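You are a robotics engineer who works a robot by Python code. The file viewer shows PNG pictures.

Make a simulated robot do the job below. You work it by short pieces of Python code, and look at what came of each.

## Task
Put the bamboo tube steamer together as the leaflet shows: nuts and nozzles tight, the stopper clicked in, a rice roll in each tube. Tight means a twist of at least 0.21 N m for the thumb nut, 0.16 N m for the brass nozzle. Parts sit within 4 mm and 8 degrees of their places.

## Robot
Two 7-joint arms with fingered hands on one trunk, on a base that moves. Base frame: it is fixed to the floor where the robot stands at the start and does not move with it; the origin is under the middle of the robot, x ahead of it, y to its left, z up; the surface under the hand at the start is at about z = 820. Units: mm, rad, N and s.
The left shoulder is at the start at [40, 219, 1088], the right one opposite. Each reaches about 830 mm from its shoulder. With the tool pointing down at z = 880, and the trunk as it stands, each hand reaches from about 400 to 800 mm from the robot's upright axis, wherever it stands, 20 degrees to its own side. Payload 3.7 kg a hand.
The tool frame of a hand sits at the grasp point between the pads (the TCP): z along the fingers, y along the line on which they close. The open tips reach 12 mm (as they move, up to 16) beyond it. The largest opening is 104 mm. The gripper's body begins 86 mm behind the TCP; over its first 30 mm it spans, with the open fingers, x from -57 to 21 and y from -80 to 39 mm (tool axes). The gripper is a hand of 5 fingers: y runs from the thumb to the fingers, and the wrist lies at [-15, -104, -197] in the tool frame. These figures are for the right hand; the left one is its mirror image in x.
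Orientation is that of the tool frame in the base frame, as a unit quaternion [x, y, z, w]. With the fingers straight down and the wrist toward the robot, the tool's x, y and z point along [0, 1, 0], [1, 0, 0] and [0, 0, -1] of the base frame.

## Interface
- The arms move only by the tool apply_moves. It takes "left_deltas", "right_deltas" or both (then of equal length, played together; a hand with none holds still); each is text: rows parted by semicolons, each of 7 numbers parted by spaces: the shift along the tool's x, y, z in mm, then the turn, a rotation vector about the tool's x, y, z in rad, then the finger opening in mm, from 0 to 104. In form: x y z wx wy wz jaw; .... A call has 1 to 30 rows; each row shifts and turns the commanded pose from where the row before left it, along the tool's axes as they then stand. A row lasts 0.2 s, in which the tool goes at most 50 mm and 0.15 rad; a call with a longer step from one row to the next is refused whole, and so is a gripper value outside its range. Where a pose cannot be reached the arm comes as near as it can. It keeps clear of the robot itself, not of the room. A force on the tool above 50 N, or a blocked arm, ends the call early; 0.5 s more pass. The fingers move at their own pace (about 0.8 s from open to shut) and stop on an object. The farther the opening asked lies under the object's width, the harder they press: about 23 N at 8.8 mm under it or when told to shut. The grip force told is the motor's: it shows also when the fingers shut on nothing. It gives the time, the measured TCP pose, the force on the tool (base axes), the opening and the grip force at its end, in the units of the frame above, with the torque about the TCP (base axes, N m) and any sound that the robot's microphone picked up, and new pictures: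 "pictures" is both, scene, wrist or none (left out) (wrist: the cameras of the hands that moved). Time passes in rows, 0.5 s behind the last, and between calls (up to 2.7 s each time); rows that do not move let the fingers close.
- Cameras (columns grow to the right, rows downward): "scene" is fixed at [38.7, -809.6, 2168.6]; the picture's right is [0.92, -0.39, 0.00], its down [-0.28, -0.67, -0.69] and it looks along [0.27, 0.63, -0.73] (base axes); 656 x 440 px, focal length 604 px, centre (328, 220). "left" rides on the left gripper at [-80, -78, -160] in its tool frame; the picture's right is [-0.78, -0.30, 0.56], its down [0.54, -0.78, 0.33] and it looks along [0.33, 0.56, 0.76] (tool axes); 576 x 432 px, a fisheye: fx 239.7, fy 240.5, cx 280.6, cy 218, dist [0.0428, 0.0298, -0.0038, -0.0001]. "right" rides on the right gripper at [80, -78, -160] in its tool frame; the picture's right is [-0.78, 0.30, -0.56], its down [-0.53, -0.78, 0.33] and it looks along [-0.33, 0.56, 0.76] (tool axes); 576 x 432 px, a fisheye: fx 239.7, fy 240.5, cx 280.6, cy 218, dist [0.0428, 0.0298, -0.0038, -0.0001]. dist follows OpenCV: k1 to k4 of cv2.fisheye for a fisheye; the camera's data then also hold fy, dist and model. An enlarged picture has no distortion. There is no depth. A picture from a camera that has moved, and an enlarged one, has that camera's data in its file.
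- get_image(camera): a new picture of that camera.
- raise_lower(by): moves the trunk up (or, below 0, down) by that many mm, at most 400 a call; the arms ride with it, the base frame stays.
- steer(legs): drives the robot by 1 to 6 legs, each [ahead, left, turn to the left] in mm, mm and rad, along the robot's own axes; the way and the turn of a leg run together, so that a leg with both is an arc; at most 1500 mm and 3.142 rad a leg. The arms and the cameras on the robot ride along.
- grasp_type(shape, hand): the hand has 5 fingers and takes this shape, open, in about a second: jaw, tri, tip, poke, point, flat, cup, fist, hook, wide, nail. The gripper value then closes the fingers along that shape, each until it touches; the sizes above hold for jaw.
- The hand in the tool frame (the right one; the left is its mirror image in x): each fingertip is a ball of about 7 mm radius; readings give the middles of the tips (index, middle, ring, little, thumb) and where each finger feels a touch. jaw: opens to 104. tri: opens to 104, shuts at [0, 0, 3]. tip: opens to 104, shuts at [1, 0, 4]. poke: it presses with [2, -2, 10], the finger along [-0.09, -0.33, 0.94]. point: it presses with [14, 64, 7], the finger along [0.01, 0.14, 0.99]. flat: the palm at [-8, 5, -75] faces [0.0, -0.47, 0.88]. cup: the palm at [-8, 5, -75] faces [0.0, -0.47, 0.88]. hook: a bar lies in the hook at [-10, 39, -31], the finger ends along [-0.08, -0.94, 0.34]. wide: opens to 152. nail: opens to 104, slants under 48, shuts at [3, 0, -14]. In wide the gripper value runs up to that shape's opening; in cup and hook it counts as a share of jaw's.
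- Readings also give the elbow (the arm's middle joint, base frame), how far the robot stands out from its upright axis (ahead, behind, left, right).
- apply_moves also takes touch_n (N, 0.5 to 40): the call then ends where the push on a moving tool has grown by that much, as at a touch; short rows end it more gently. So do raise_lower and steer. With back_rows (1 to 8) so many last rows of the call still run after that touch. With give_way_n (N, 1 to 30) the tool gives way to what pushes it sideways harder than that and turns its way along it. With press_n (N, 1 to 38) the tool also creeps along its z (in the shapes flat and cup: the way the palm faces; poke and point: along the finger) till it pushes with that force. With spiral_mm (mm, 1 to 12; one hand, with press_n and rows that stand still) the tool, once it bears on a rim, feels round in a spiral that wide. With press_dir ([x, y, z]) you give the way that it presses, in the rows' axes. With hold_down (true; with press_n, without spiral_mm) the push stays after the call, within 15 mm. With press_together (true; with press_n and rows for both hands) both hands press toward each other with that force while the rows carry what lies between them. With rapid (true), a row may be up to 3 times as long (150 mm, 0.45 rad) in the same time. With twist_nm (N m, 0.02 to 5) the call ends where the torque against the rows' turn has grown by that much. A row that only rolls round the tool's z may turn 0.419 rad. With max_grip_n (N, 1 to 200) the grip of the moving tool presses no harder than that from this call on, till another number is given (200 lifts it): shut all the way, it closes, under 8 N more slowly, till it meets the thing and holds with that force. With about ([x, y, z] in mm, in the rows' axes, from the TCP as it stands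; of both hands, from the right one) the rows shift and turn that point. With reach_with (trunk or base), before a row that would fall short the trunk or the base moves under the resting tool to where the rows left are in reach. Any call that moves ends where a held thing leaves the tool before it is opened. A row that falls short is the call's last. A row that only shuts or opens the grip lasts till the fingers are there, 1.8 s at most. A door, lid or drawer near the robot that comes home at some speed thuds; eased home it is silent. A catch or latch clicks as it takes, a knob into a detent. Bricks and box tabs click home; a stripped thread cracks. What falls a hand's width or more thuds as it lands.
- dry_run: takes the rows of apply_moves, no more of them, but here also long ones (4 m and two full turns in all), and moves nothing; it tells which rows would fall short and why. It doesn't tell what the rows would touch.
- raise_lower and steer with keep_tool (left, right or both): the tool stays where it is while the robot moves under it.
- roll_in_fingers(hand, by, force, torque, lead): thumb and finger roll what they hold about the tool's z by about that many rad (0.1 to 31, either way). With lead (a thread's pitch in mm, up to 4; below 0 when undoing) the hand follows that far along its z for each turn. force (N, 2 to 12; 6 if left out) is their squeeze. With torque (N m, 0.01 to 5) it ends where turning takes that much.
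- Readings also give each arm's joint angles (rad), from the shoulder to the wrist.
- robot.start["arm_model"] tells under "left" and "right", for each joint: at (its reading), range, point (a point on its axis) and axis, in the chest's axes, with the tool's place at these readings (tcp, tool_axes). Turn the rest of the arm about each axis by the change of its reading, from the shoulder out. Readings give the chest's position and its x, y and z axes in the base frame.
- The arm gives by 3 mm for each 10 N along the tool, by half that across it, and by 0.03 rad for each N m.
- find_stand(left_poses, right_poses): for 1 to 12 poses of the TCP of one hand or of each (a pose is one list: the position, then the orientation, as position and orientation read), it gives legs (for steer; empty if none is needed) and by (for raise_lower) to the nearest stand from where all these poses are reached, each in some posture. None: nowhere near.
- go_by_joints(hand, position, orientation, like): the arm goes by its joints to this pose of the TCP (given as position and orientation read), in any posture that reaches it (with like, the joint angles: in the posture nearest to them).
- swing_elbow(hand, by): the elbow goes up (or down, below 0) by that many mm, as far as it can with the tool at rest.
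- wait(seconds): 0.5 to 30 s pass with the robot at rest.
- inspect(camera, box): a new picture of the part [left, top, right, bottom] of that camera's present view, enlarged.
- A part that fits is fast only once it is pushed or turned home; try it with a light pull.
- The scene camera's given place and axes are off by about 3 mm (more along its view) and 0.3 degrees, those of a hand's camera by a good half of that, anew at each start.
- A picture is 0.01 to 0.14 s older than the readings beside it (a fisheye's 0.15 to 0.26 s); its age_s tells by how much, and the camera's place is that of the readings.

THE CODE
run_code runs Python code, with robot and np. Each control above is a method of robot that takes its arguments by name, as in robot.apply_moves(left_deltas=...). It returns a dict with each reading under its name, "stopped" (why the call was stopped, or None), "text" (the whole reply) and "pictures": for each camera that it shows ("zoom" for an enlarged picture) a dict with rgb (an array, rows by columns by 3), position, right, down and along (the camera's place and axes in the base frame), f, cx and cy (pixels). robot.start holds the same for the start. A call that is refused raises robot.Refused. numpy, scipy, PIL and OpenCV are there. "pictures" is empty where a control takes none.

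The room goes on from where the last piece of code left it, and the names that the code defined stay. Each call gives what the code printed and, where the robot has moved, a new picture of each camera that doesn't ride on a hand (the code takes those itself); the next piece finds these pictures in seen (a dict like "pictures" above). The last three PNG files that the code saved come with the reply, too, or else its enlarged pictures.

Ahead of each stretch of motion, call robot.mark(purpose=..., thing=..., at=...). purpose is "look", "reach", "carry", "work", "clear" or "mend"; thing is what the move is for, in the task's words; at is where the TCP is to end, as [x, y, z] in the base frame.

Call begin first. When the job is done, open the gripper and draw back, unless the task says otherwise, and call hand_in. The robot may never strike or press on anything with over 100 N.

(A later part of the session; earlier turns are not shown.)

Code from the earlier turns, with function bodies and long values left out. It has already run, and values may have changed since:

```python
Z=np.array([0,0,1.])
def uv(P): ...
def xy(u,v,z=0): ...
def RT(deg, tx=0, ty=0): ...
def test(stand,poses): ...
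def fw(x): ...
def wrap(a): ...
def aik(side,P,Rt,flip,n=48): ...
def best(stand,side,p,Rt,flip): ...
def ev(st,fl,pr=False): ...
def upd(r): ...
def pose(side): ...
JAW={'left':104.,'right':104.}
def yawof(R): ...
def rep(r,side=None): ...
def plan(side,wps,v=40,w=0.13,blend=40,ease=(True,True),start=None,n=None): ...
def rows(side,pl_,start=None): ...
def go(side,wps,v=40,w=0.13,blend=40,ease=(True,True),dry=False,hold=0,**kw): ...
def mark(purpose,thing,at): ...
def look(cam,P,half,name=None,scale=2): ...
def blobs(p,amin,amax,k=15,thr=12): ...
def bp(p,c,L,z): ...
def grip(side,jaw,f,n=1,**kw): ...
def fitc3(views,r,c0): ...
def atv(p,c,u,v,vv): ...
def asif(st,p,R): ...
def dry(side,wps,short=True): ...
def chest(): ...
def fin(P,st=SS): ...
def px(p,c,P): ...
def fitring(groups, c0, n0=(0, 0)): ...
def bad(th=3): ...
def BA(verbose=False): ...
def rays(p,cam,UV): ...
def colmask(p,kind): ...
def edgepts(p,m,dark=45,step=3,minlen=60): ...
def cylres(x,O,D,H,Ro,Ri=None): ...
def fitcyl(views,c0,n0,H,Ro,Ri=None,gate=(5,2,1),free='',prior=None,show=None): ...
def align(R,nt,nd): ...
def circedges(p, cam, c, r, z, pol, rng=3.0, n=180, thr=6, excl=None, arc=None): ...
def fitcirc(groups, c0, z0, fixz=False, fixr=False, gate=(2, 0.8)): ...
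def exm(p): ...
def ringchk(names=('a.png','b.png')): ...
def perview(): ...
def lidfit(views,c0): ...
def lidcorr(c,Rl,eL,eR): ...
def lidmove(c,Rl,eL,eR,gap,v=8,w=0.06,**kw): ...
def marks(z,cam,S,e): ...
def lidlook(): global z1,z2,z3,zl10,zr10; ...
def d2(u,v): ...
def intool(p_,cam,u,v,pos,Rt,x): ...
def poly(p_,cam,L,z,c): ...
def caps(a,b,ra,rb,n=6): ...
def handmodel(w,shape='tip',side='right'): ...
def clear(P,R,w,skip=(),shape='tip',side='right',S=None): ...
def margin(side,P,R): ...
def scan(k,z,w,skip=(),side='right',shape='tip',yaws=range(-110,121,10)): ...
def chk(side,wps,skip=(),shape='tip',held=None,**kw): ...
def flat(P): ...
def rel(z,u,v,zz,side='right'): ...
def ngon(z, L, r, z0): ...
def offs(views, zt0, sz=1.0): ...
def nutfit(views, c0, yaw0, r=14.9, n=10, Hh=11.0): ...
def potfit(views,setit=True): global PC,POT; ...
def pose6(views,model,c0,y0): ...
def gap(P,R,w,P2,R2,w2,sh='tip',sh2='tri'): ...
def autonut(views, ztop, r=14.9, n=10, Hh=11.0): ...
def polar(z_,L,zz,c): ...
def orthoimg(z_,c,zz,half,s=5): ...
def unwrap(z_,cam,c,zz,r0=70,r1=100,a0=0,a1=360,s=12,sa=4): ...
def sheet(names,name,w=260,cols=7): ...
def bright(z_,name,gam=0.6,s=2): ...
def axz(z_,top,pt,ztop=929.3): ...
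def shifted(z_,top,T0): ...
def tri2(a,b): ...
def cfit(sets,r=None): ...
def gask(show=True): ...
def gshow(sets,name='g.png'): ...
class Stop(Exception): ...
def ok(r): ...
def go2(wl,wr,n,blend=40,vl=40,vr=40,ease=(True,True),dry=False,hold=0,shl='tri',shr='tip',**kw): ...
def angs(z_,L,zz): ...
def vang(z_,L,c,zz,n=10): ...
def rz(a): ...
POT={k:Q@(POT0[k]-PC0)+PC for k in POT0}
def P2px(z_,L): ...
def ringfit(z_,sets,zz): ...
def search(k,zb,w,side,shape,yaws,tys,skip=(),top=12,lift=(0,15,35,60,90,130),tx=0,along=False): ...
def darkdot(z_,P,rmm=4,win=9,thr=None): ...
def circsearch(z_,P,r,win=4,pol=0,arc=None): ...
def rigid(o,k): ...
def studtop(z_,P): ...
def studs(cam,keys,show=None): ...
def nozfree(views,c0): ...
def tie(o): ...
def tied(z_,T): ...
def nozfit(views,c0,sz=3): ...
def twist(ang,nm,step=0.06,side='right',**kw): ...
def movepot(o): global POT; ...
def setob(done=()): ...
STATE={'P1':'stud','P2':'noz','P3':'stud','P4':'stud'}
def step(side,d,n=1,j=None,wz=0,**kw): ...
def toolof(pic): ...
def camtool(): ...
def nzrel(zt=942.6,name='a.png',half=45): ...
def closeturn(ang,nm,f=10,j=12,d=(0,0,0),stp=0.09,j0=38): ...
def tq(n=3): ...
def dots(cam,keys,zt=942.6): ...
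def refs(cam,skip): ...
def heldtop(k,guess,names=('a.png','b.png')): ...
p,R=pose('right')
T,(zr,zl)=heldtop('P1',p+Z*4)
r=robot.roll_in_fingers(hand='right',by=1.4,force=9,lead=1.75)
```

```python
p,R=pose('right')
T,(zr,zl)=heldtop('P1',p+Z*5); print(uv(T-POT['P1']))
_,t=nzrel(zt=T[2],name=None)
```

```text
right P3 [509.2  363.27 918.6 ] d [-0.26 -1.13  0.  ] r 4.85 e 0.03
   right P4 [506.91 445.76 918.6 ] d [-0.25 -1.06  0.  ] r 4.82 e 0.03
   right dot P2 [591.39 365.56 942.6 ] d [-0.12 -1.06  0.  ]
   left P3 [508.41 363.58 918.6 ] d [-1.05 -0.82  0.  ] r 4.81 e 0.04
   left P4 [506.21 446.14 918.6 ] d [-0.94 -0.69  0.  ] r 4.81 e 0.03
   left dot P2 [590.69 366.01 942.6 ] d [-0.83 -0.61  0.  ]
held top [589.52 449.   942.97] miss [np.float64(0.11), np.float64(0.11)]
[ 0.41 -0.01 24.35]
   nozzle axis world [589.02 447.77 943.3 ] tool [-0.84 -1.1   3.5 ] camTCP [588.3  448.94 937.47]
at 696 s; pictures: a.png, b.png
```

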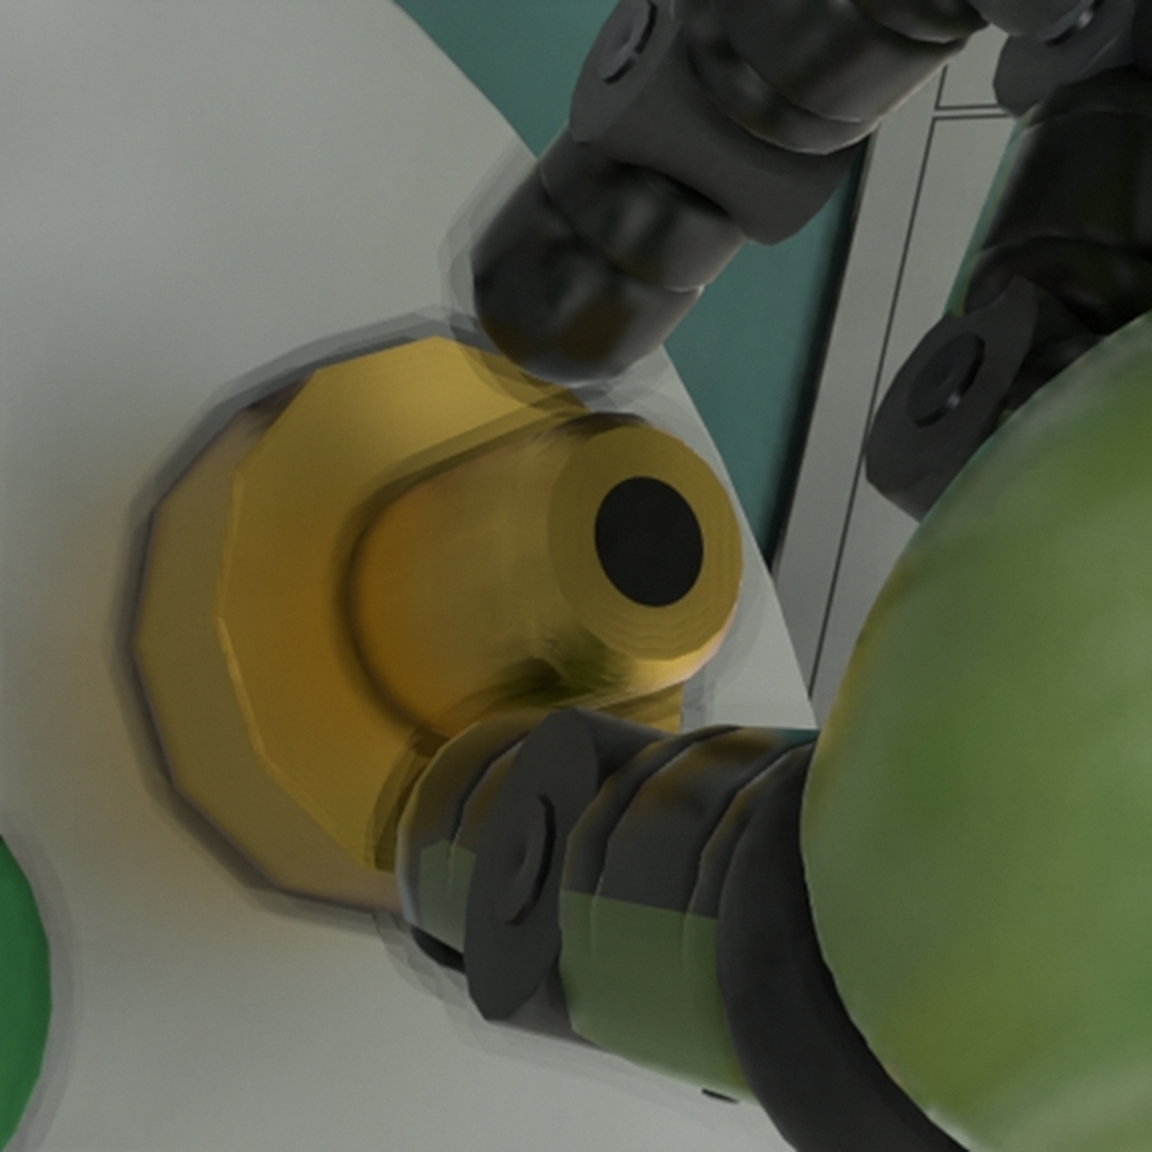

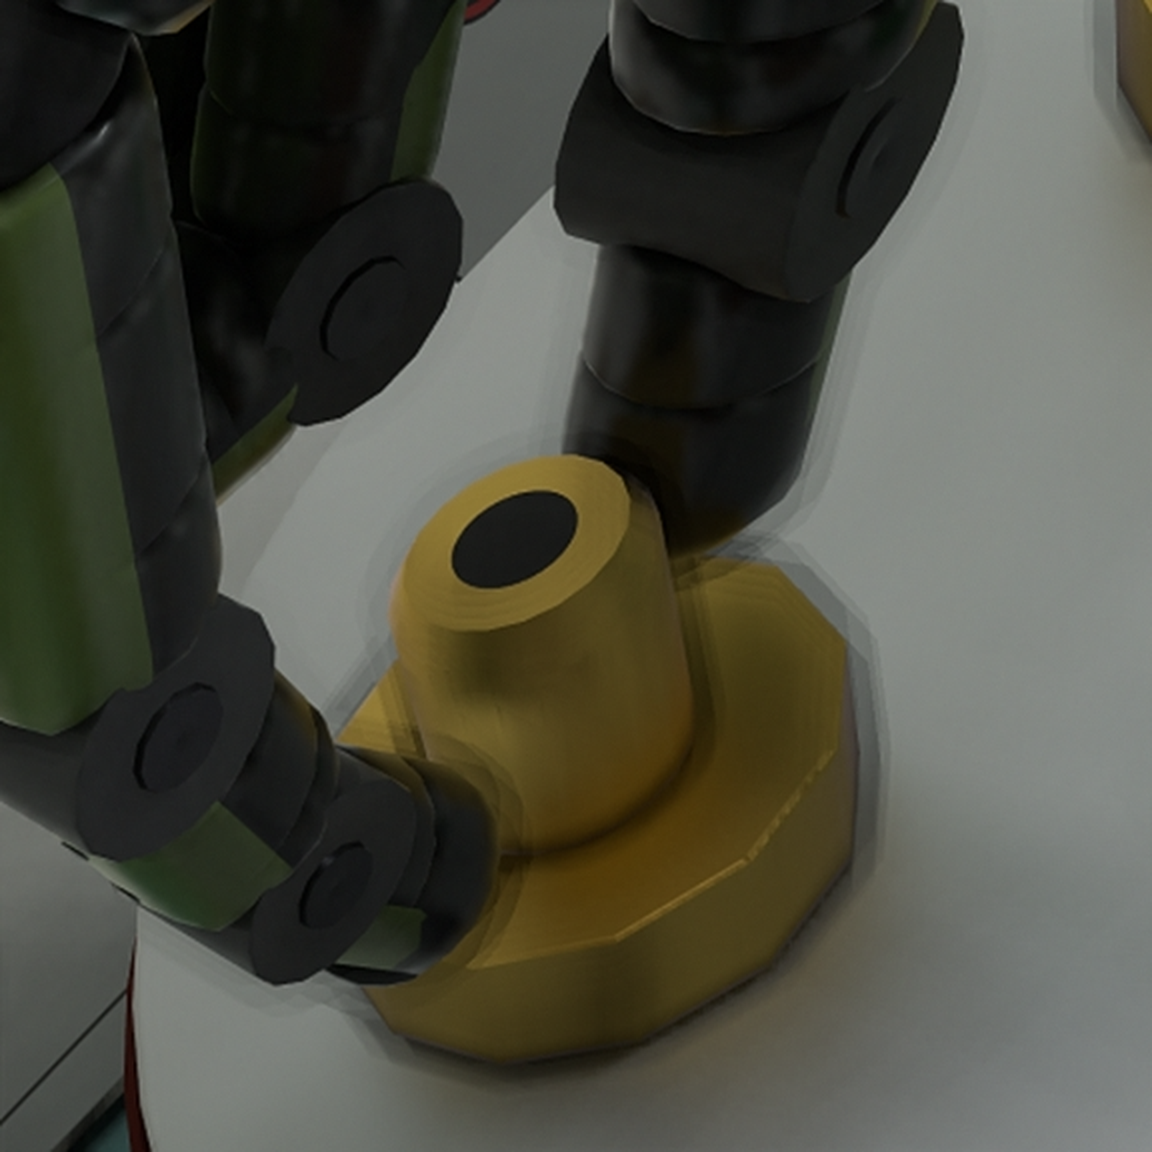

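```python
STATE['P1']='noz'; POT['P1']=POT['P1']+xy(0.4,0,0)-xy(0,0,0); setob()
def totri(k,yaw,z1=927):
    p,R=pose('right'); _,t=nzrel(zt=943,name=None); C=p+R@np.r_[t[:2],0]; hov=np.r_[C[:2],961]
    print('gap',gap(hov,RT(yaw),104,*pose('left'),40),gap(np.r_[C[:2],920],RT(yaw),48,*pose('left'),40))
    mark('reach','brass nozzle',np.r_[C[:2],920.3])
    r=ok(go('right',[(p+Z*10,R,30),(hov,RT(yaw),44)],v=14,w=0.14,blend=8))
    r=robot.grasp_type(shape='tri',hand='right'); JAW['right']=104; rep(r,'right')
    r=ok(go('right',[(hov-Z*3,RT(yaw),52),(hov-Z*8,RT(yaw),48),(np.r_[C[:2],z1+4],RT(yaw),48)],v=[1.5,5,10],blend=2,hold=1))
totri('P1',130)
```

```text
nozzle axis world [589.01 447.75 943.33] tool [-0.83 -1.12  3.5 ] camTCP [588.3  448.94 937.47]
gap 97.70761036705169 95.42517111255113
t 698.4 stopped: None
  > right joints allow a turn about the tool's z of: [2.443, -0.349]
  right uvz [587.78 447.27 962.8 ] yaw 130.1 zax [-0.01  0.   -1.  ] F [-0.19  0.05  0.1 ] T [-0.01 -0.01  0.02] w 43.0 g 0.0
    q [1.408, -0.141, -1.524, 1.051, 1.962, -1.208, -1.086] elbow [ 569.   99. 1171.]
t 699.3 stopped: None
  right uvz [588.1  447.29 962.8 ] yaw 130.0 zax [-0. -0. -1.] F [-0.04  0.22 -0.1 ] T [ 0.   -0.03 -0.01] w 95.3 g 0.0
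    q [1.408, -0.141, -1.525, 1.052, 1.962, -1.206, -1.084] elbow [ 569.   99. 1171.]
t 701.8 stopped: None
  > right joints allow a turn about the tool's z of: [2.443, -0.349]
  right uvz [590.15 447.97 930.9 ] yaw 129.9 zax [ 0.01 -0.   -1.  ] F [ 0.19 -0.05  0.4 ] T [-0.02 -0.01  0.02] w 47.4 g 0.1
    q [1.37, -0.157, -1.573, 1.016, 1.957, -1.161, -1.129] elbow [ 564.  104. 1158.]
at 702 s; pictures: scene, 1067_zoom.png
```

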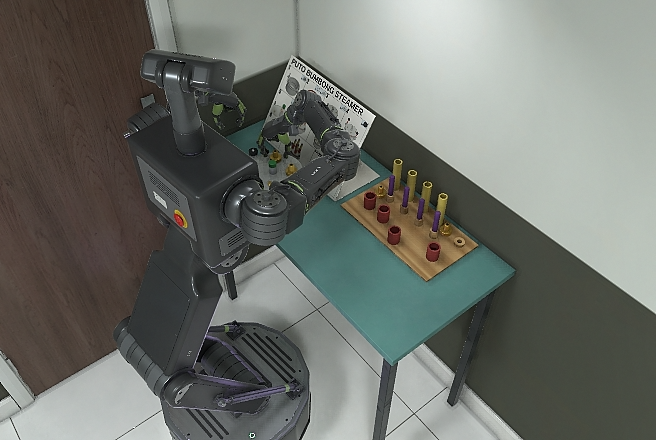

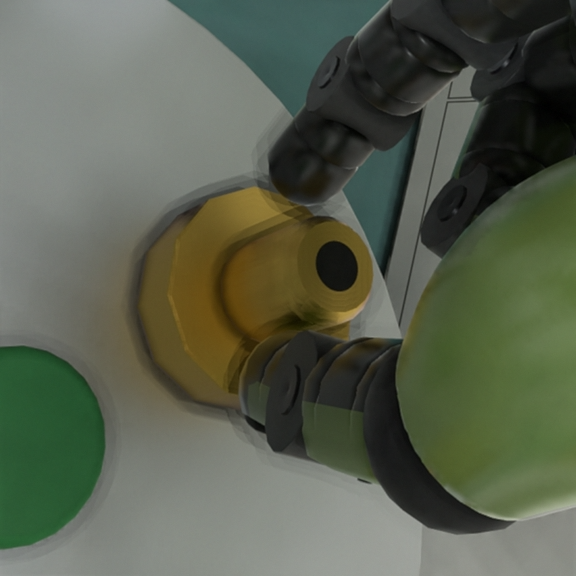

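```python
zr,t=nzrel(zt=942.9)
```

```text
nozzle axis world [588.31 448.51 942.82] tool [1.88 0.64 3.49] camTCP [590.14 449.23 930.75]
at 702 s; pictures: a.png
```

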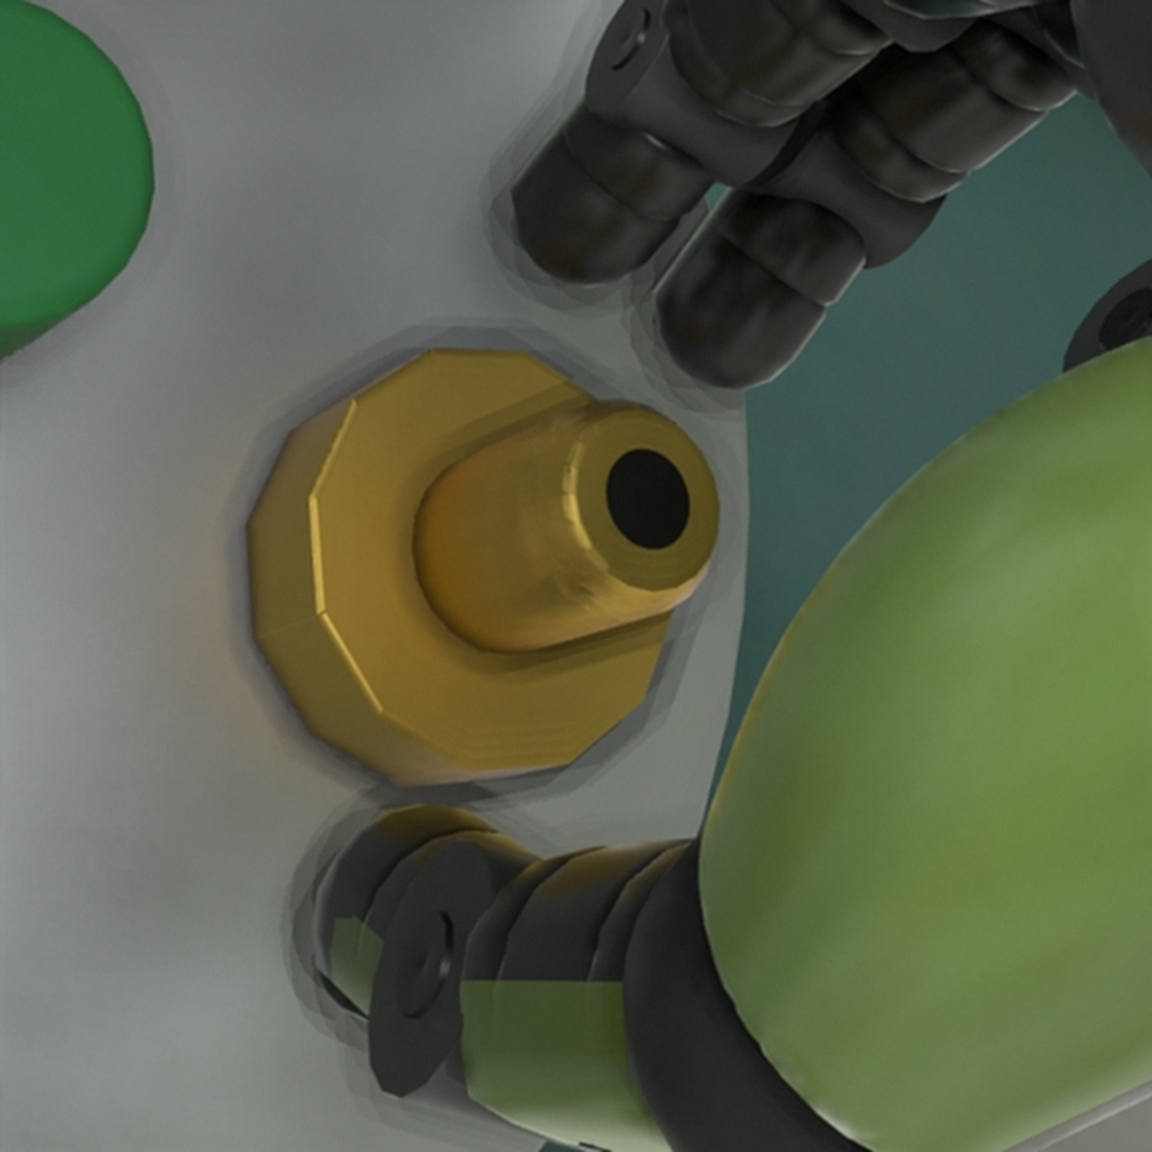

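```python
r=robot.apply_moves(right_deltas='0.8 0 3.5 0 0 0 48;0.7 0 3.5 0 0 0 48;0 0 2.2 0 0 0 48;0 0 1.2 0 0 0 48;0 0 0 0 0 0 48'); ok(rep(r,'right'))
```

```text
t 703.1 stopped: None
  > right joints allow a turn about the tool's z of: [2.443, -0.349]
  right uvz [588.3  449.93 919.9 ] yaw 130.0 zax [ 0.  0. -1.] F [-0.21  0.37  2.6 ] T [0.09 0.11 0.  ] w 47.9 g 0.0
    q [1.349, -0.159, -1.578, 1.011, 1.944, -1.148, -1.14] elbow [ 560.  102. 1150.]
at 703 s; pictures: scene
```

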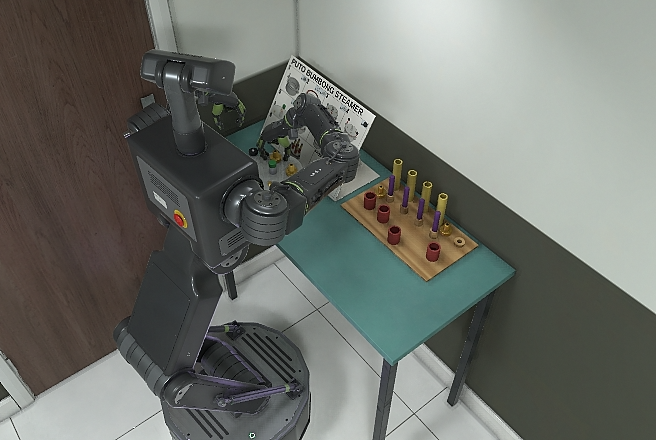

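```python
zr,t=nzrel(zt=942.9); zl0=look('left',POT['P1']+Z*2,26,'b.png')
```

```text
nozzle axis world [588.72 449.28 943.78] tool [-0.08 -0.31  3.5 ] camTCP [588.44 449.47 921.66]
at 703 s; pictures: a.png, b.png
```

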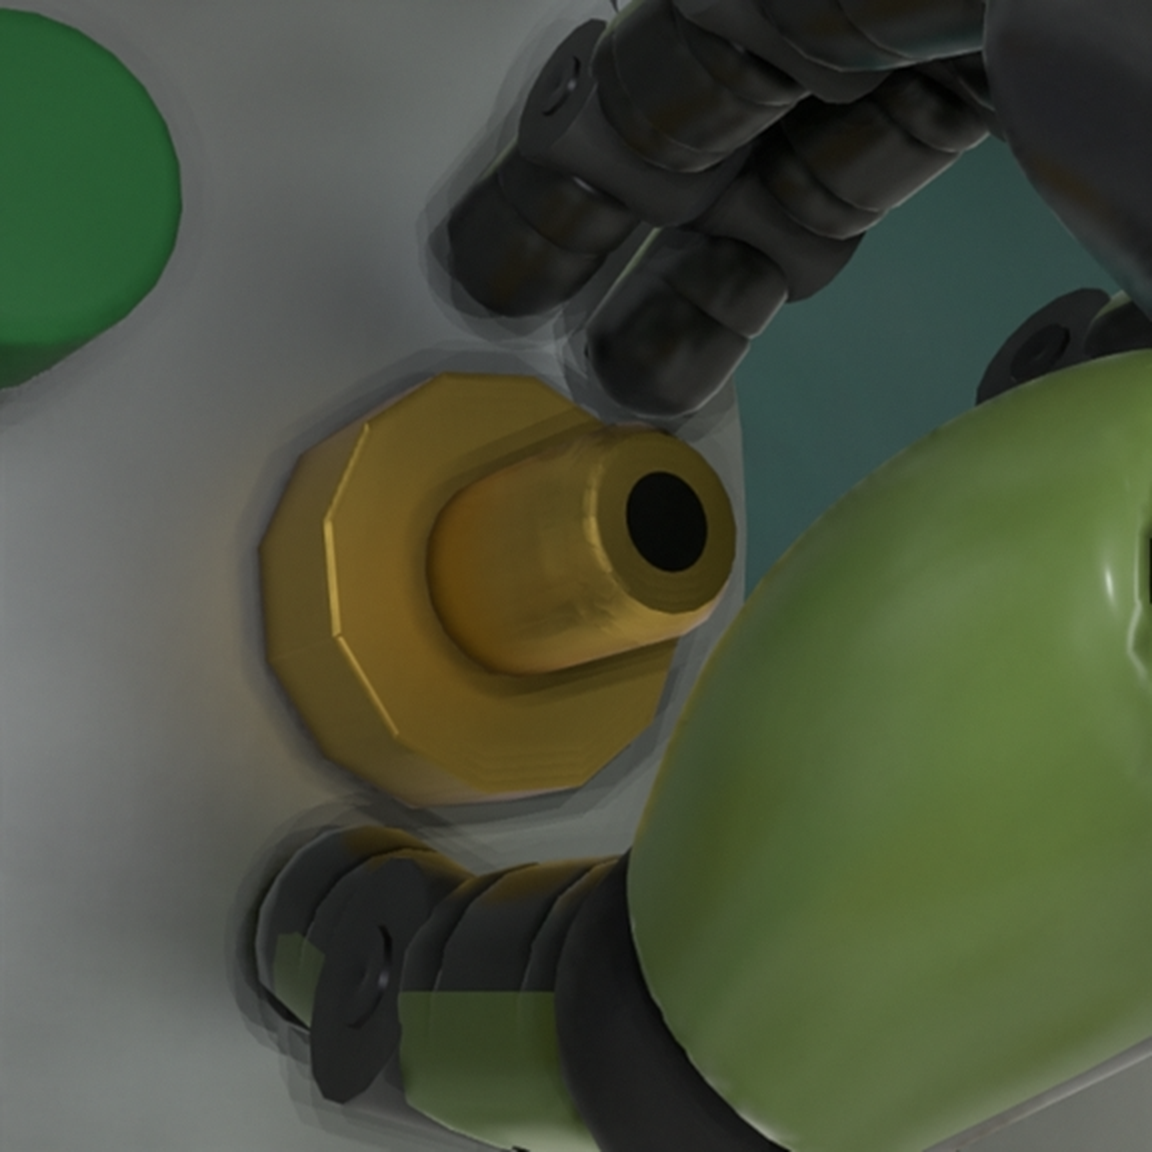

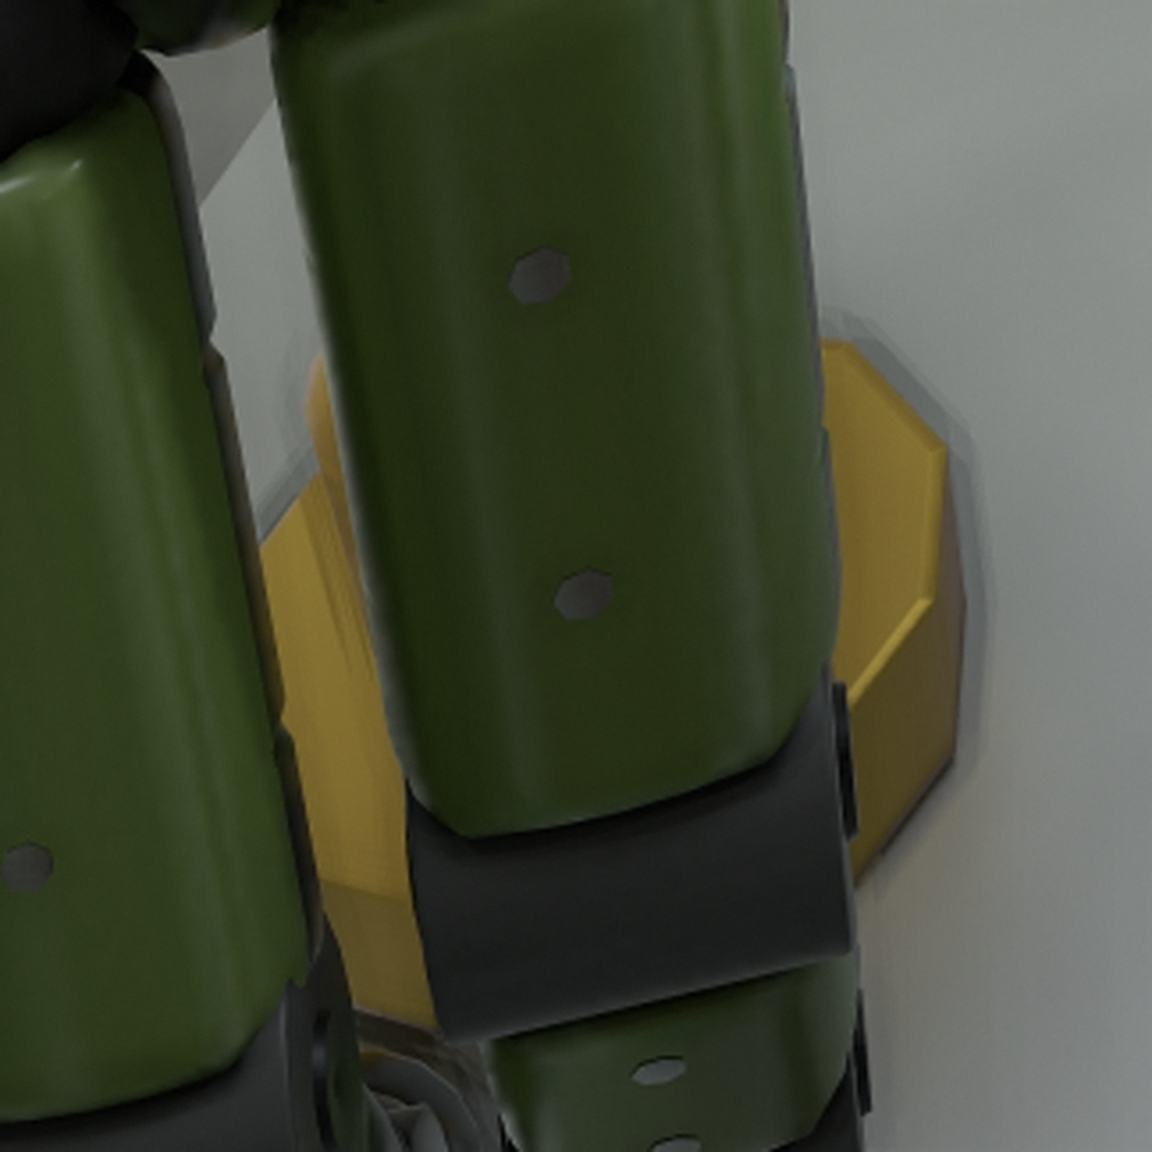

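```python
mark('work','brass nozzle',pose('right')[0])
r=closeturn(1.08,0.24,f=10,d=(-0.2,-0.6,-1.3),stp=0.09)
zl2=look('left',POT['P1']+Z*2,26,'b.png'); zr,t=nzrel()
```

```text
t 706.4 stopped: None
  > right joints allow a turn about the tool's z of: [1.396, -1.396]
  right uvz [588.5  449.15 920.2 ] yaw 67.9 zax [ 0.01  0.   -1.  ] F [-2.77 -2.14 -0.3 ] T [-0.03  0.02  0.03] w 23.6 g 10.3
    q [1.457, -0.009, -1.768, 1.569, 1.033, -0.836, 0.716] elbow [ 579.   57. 1179.]
     right_touch [[7.9, 15.6, 4.3], [-5.7, 17.4, 10.5], None, None, [1.1, -18.3, 3.4]]
    tips [[8.7, 18.0, 4.0], [-8.9, 19.4, 3.3], [-24.7, -4.3, -66.0], [-37.6, -6.1, -69.5], [1.1, -20.1, 2.3]] None
   nozzle axis world [588.46 449.67 943.07] tool [ 1.06 -0.36  3.49] camTCP [589.55 449.6  921.15]
at 706 s; pictures: scene, b.png, a.png
```

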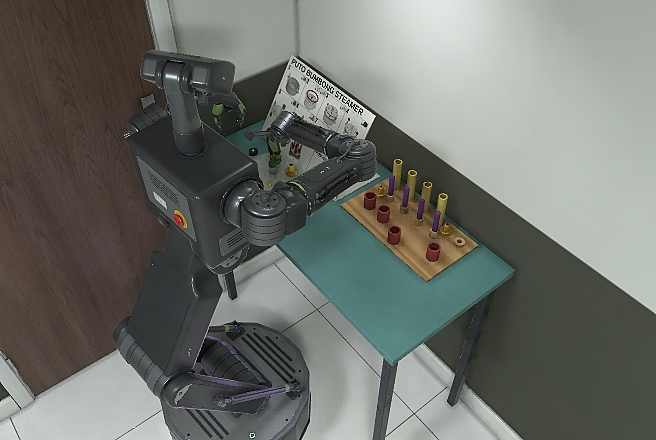

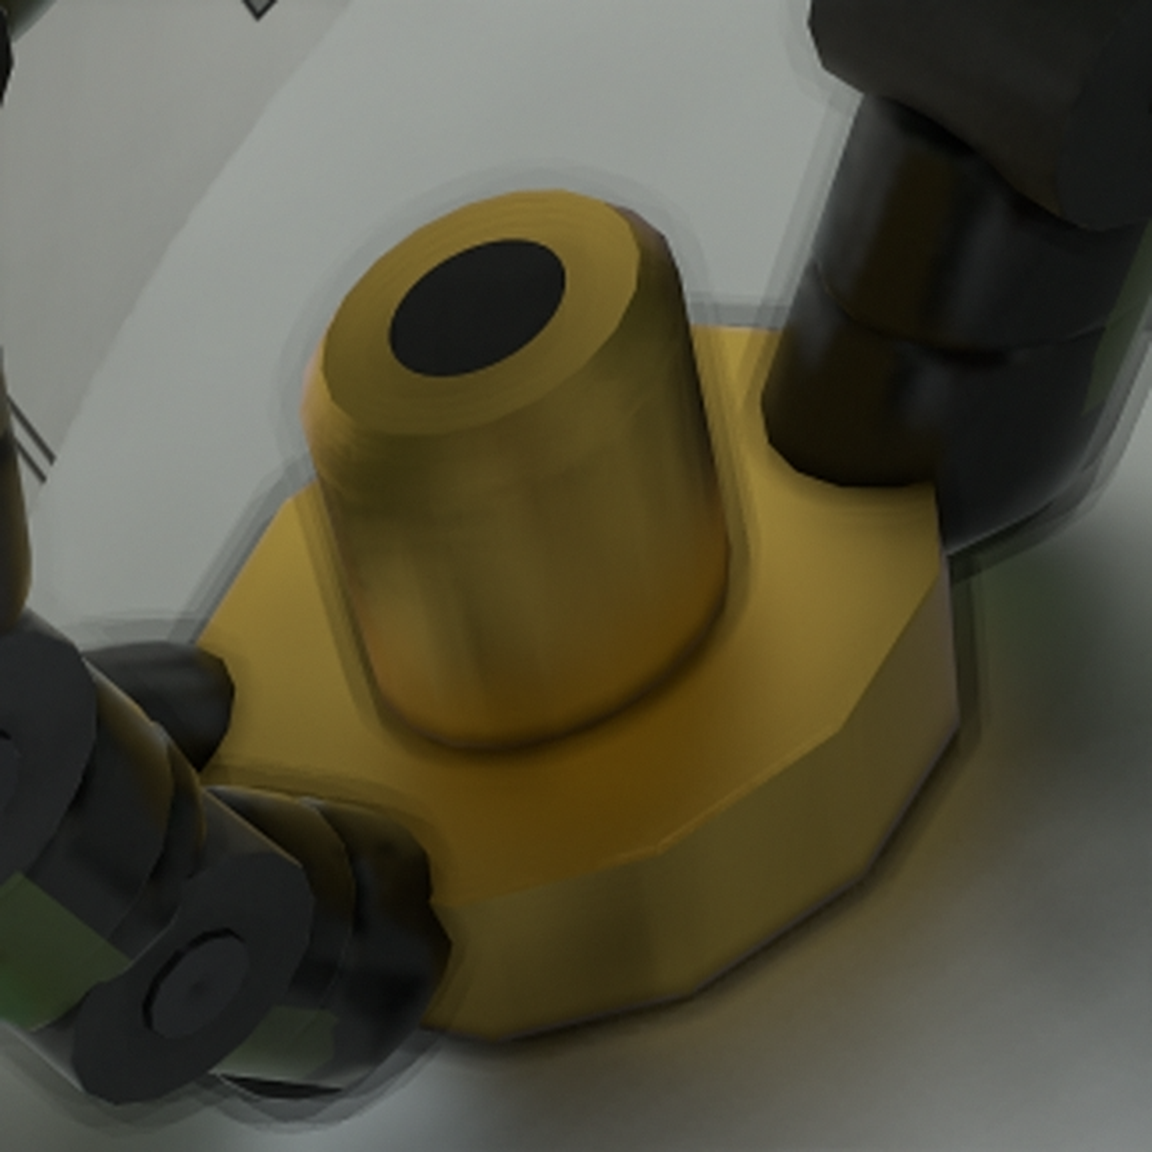

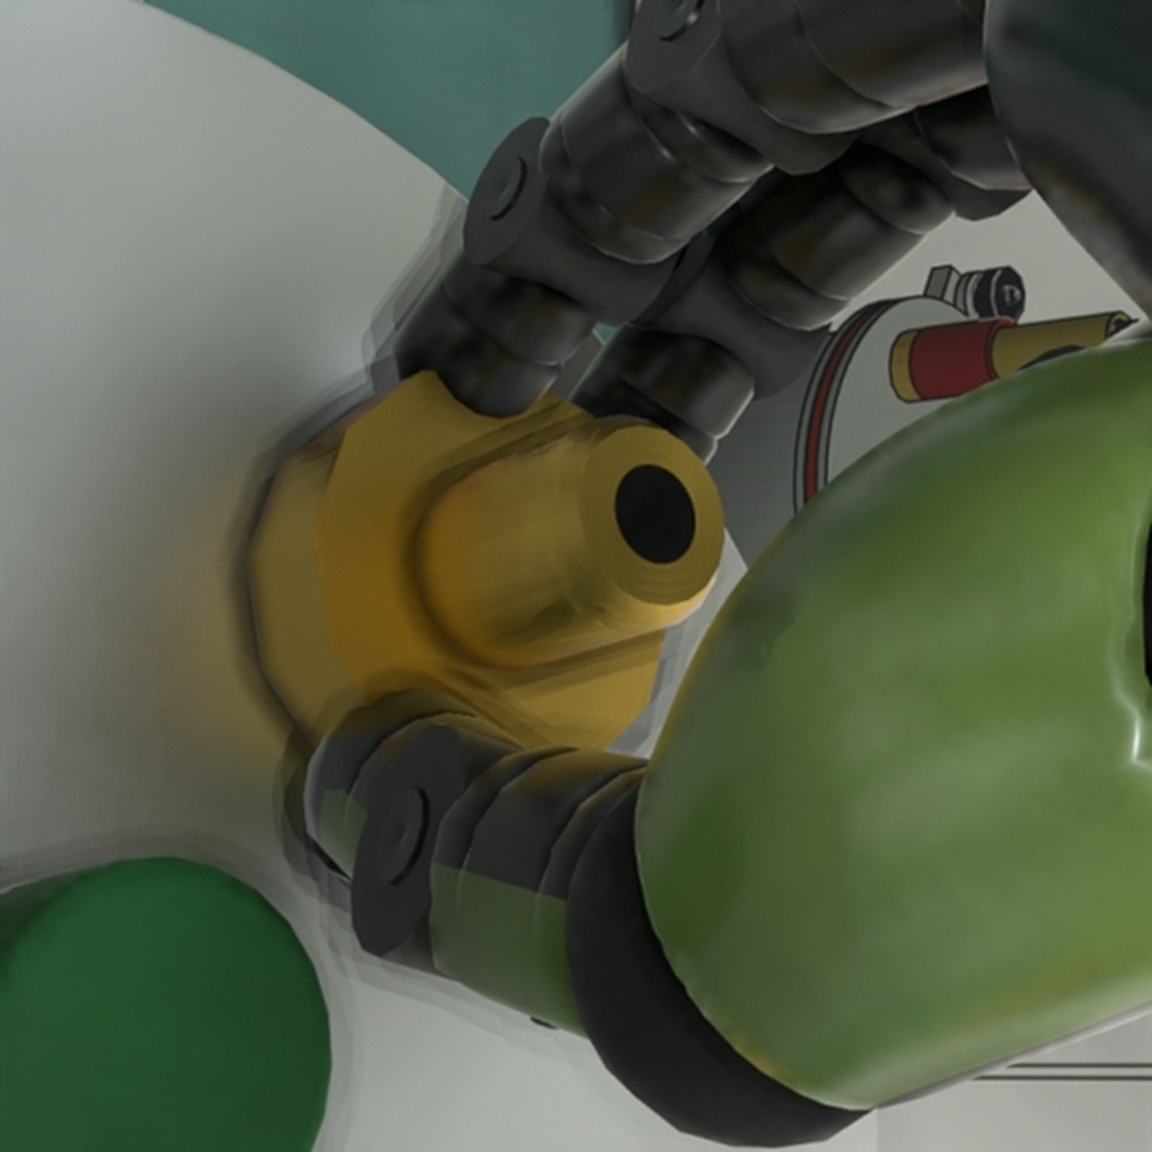

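```python
def backturn(ang,j=47):
    n=max(3,int(np.ceil(ang/0.25))+1); w=np.ones(n); w[0]=w[-1]=0.5; w*=ang/w.sum()
    rw=['0 0 0 0 0 0 %g'%j]+['0 0 0 0 0 %.4f %g'%(-x,j) for x in w]+['0 0 0 0 0 0 %g'%j]
    r=robot.apply_moves(right_deltas=';'.join(rw)); JAW['right']=j; return ok(rep(r,'right'))
r=backturn(1.08)
```

```text
t 709.1 stopped: None
  > right joints allow a turn about the tool's z of: [2.443, -0.349]
  right uvz [588.58 448.29 920.1 ] yaw 130.0 zax [-0.  0. -1.] F [-0.97 -0.15  0.6 ] T [ 0.01 -0.    0.02] w 47.0 g 0.1
    q [1.325, -0.154, -1.531, 1.012, 1.901, -1.178, -1.131] elbow [ 565.  103. 1144.]
at 709 s; pictures: scene
```

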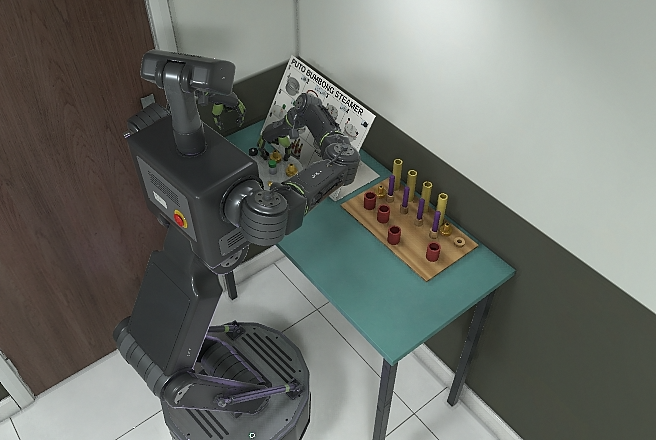

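```python
zr,t=nzrel(zt=942.8)
```

```text
nozzle axis world [588.02 447.64 942.73] tool [ 1.1  -0.41  3.5 ] camTCP [588.6  448.66 919.95]
at 709 s; pictures: a.png
```

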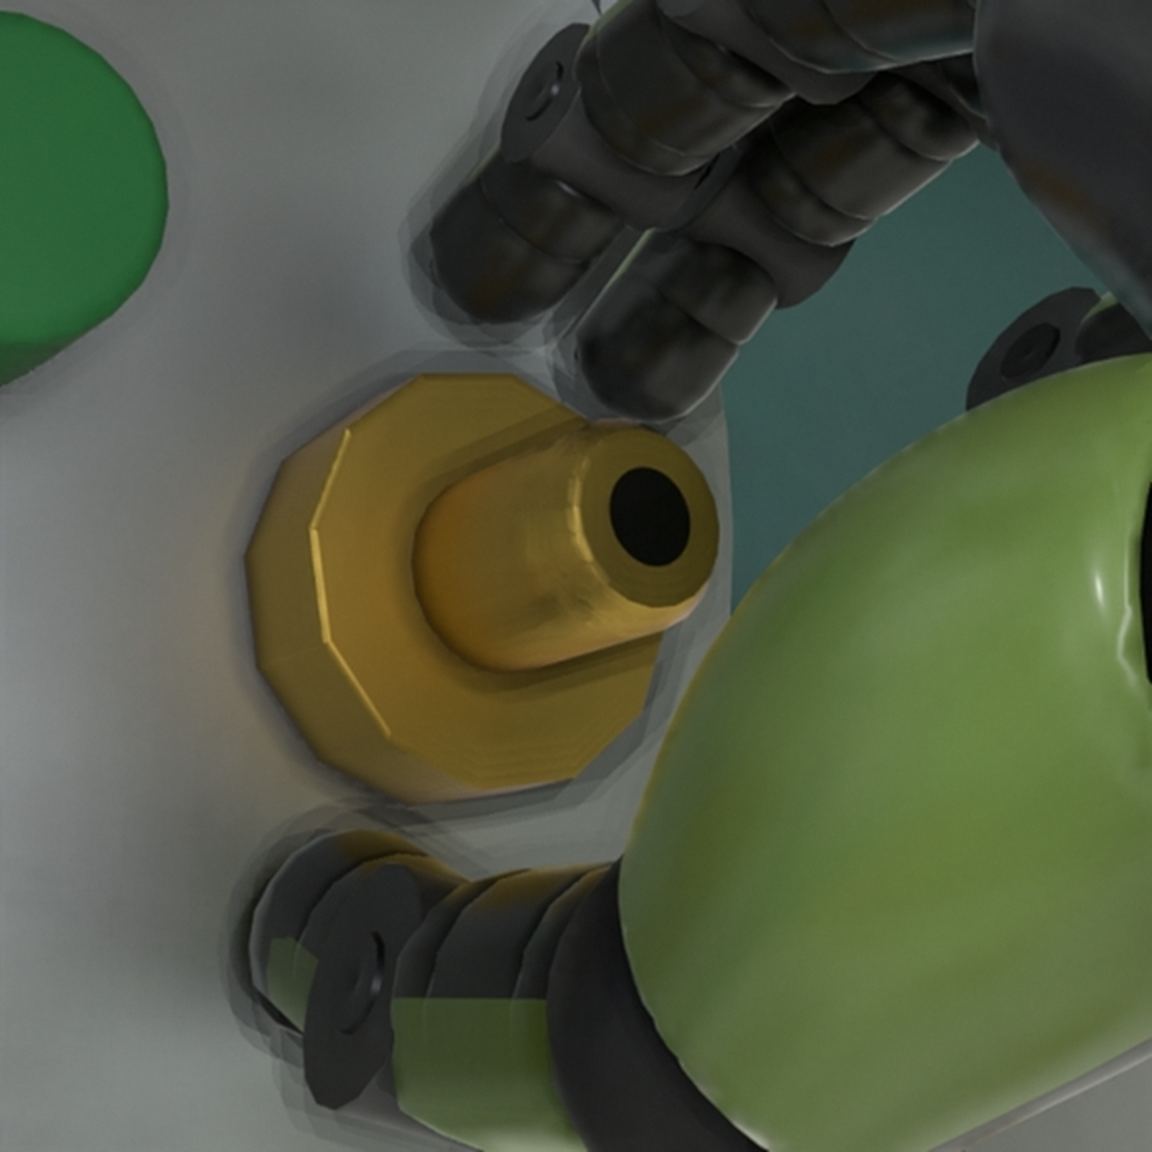

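```python
r=closeturn(1.1,0.24,f=10.5,d=(0.3,-0.6,0),stp=0.085)
zl2=look('left',POT['P1']+Z*2,26,'b.png'); zr,t=nzrel()
```

```text
t 713.4 stopped: None
  > right joints allow a turn about the tool's z of: [1.396, -1.396]
  right uvz [589.97 448.43 921.9 ] yaw 67.1 zax [ 0.  0. -1.] F [ 0.73 -3.   -0.2 ] T [0.04 0.05 0.15] w 28.0 g 10.2
    q [1.449, -0.009, -1.766, 1.567, 1.019, -0.846, 0.735] elbow [ 580.   56. 1178.]
     right_touch [[6.6, 17.0, 4.0], [-7.2, 16.5, 4.4], None, None, [-1.1, -18.2, 3.2]]
    tips [[8.6, 22.2, 3.7], [-9.5, 21.2, 4.6], [-24.7, -5.2, -64.2], [-37.0, -5.2, -71.6], [-2.7, -21.6, 2.4]] None
   nozzle axis world [589.58 450.22 942.71] tool [1.37 1.05 3.5 ] camTCP [590.42 448.72 922.12]
at 713 s; pictures: scene, b.png, a.png
```

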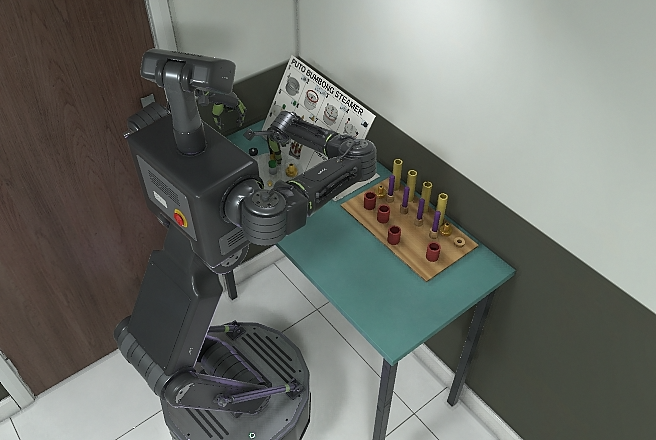

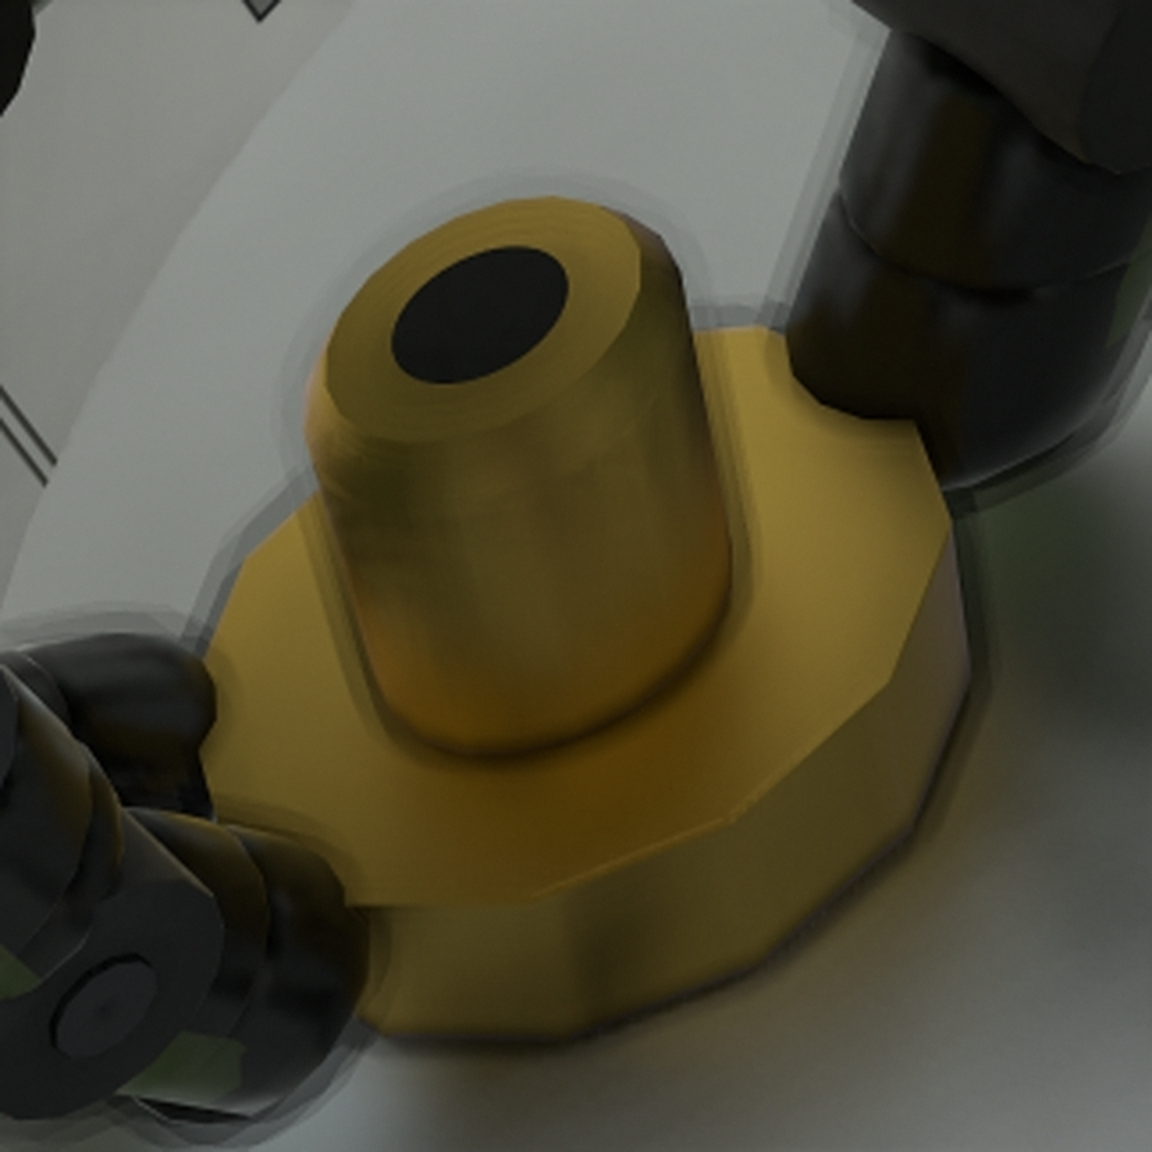

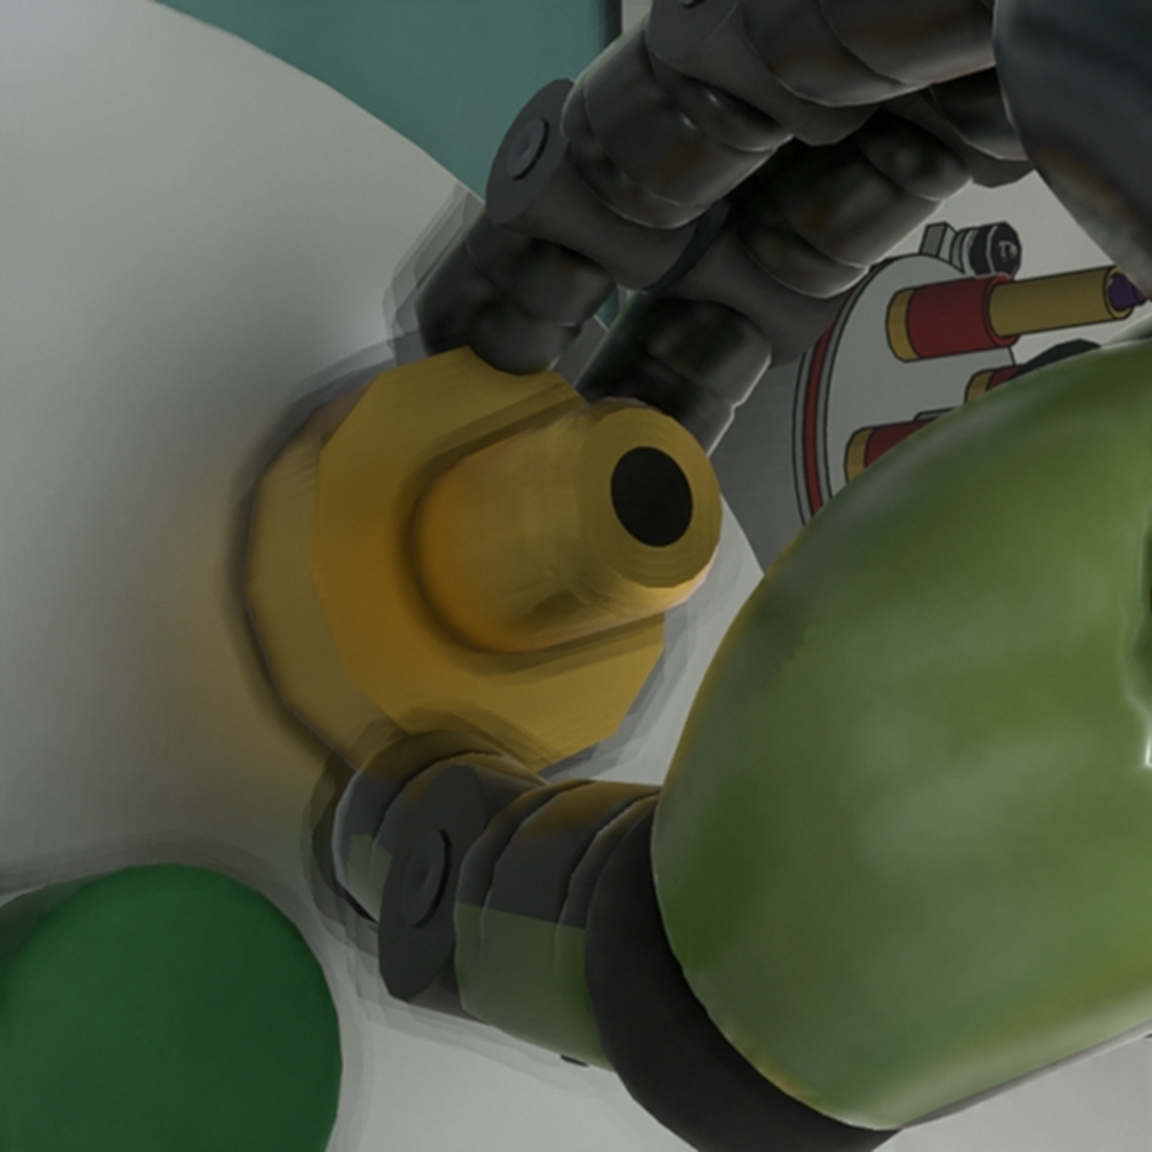

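```python
r=backturn(1.0)
```

```text
t 716.0 stopped: None
  > right joints allow a turn about the tool's z of: [2.443, -0.524]
  right uvz [589.43 448.37 921.7 ] yaw 124.6 zax [-0.  0. -1.] F [0.34 0.11 1.  ] T [ 0.02  0.04 -0.01] w 47.0 g 0.1
    q [1.328, -0.12, -1.555, 1.077, 1.876, -1.101, -1.016] elbow [ 565.   92. 1145.]
at 716 s; pictures: scene
```

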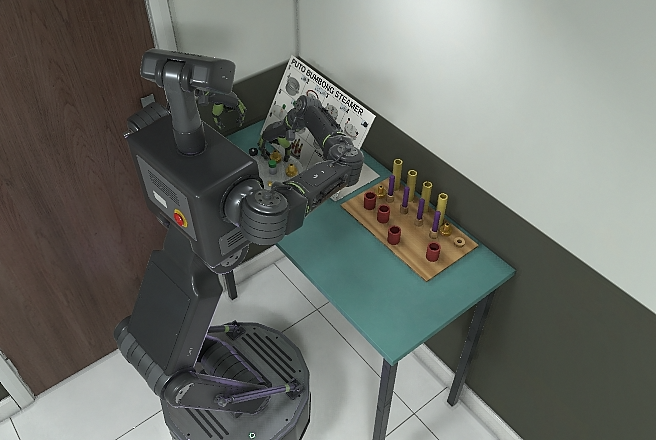

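```python
zr,t=nzrel(zt=942.7)
```

```text
nozzle axis world [589.79 448.75 942.45] tool [-0.45  0.58  3.5 ] camTCP [589.75 448.   921.2 ]
at 716 s; pictures: a.png
```

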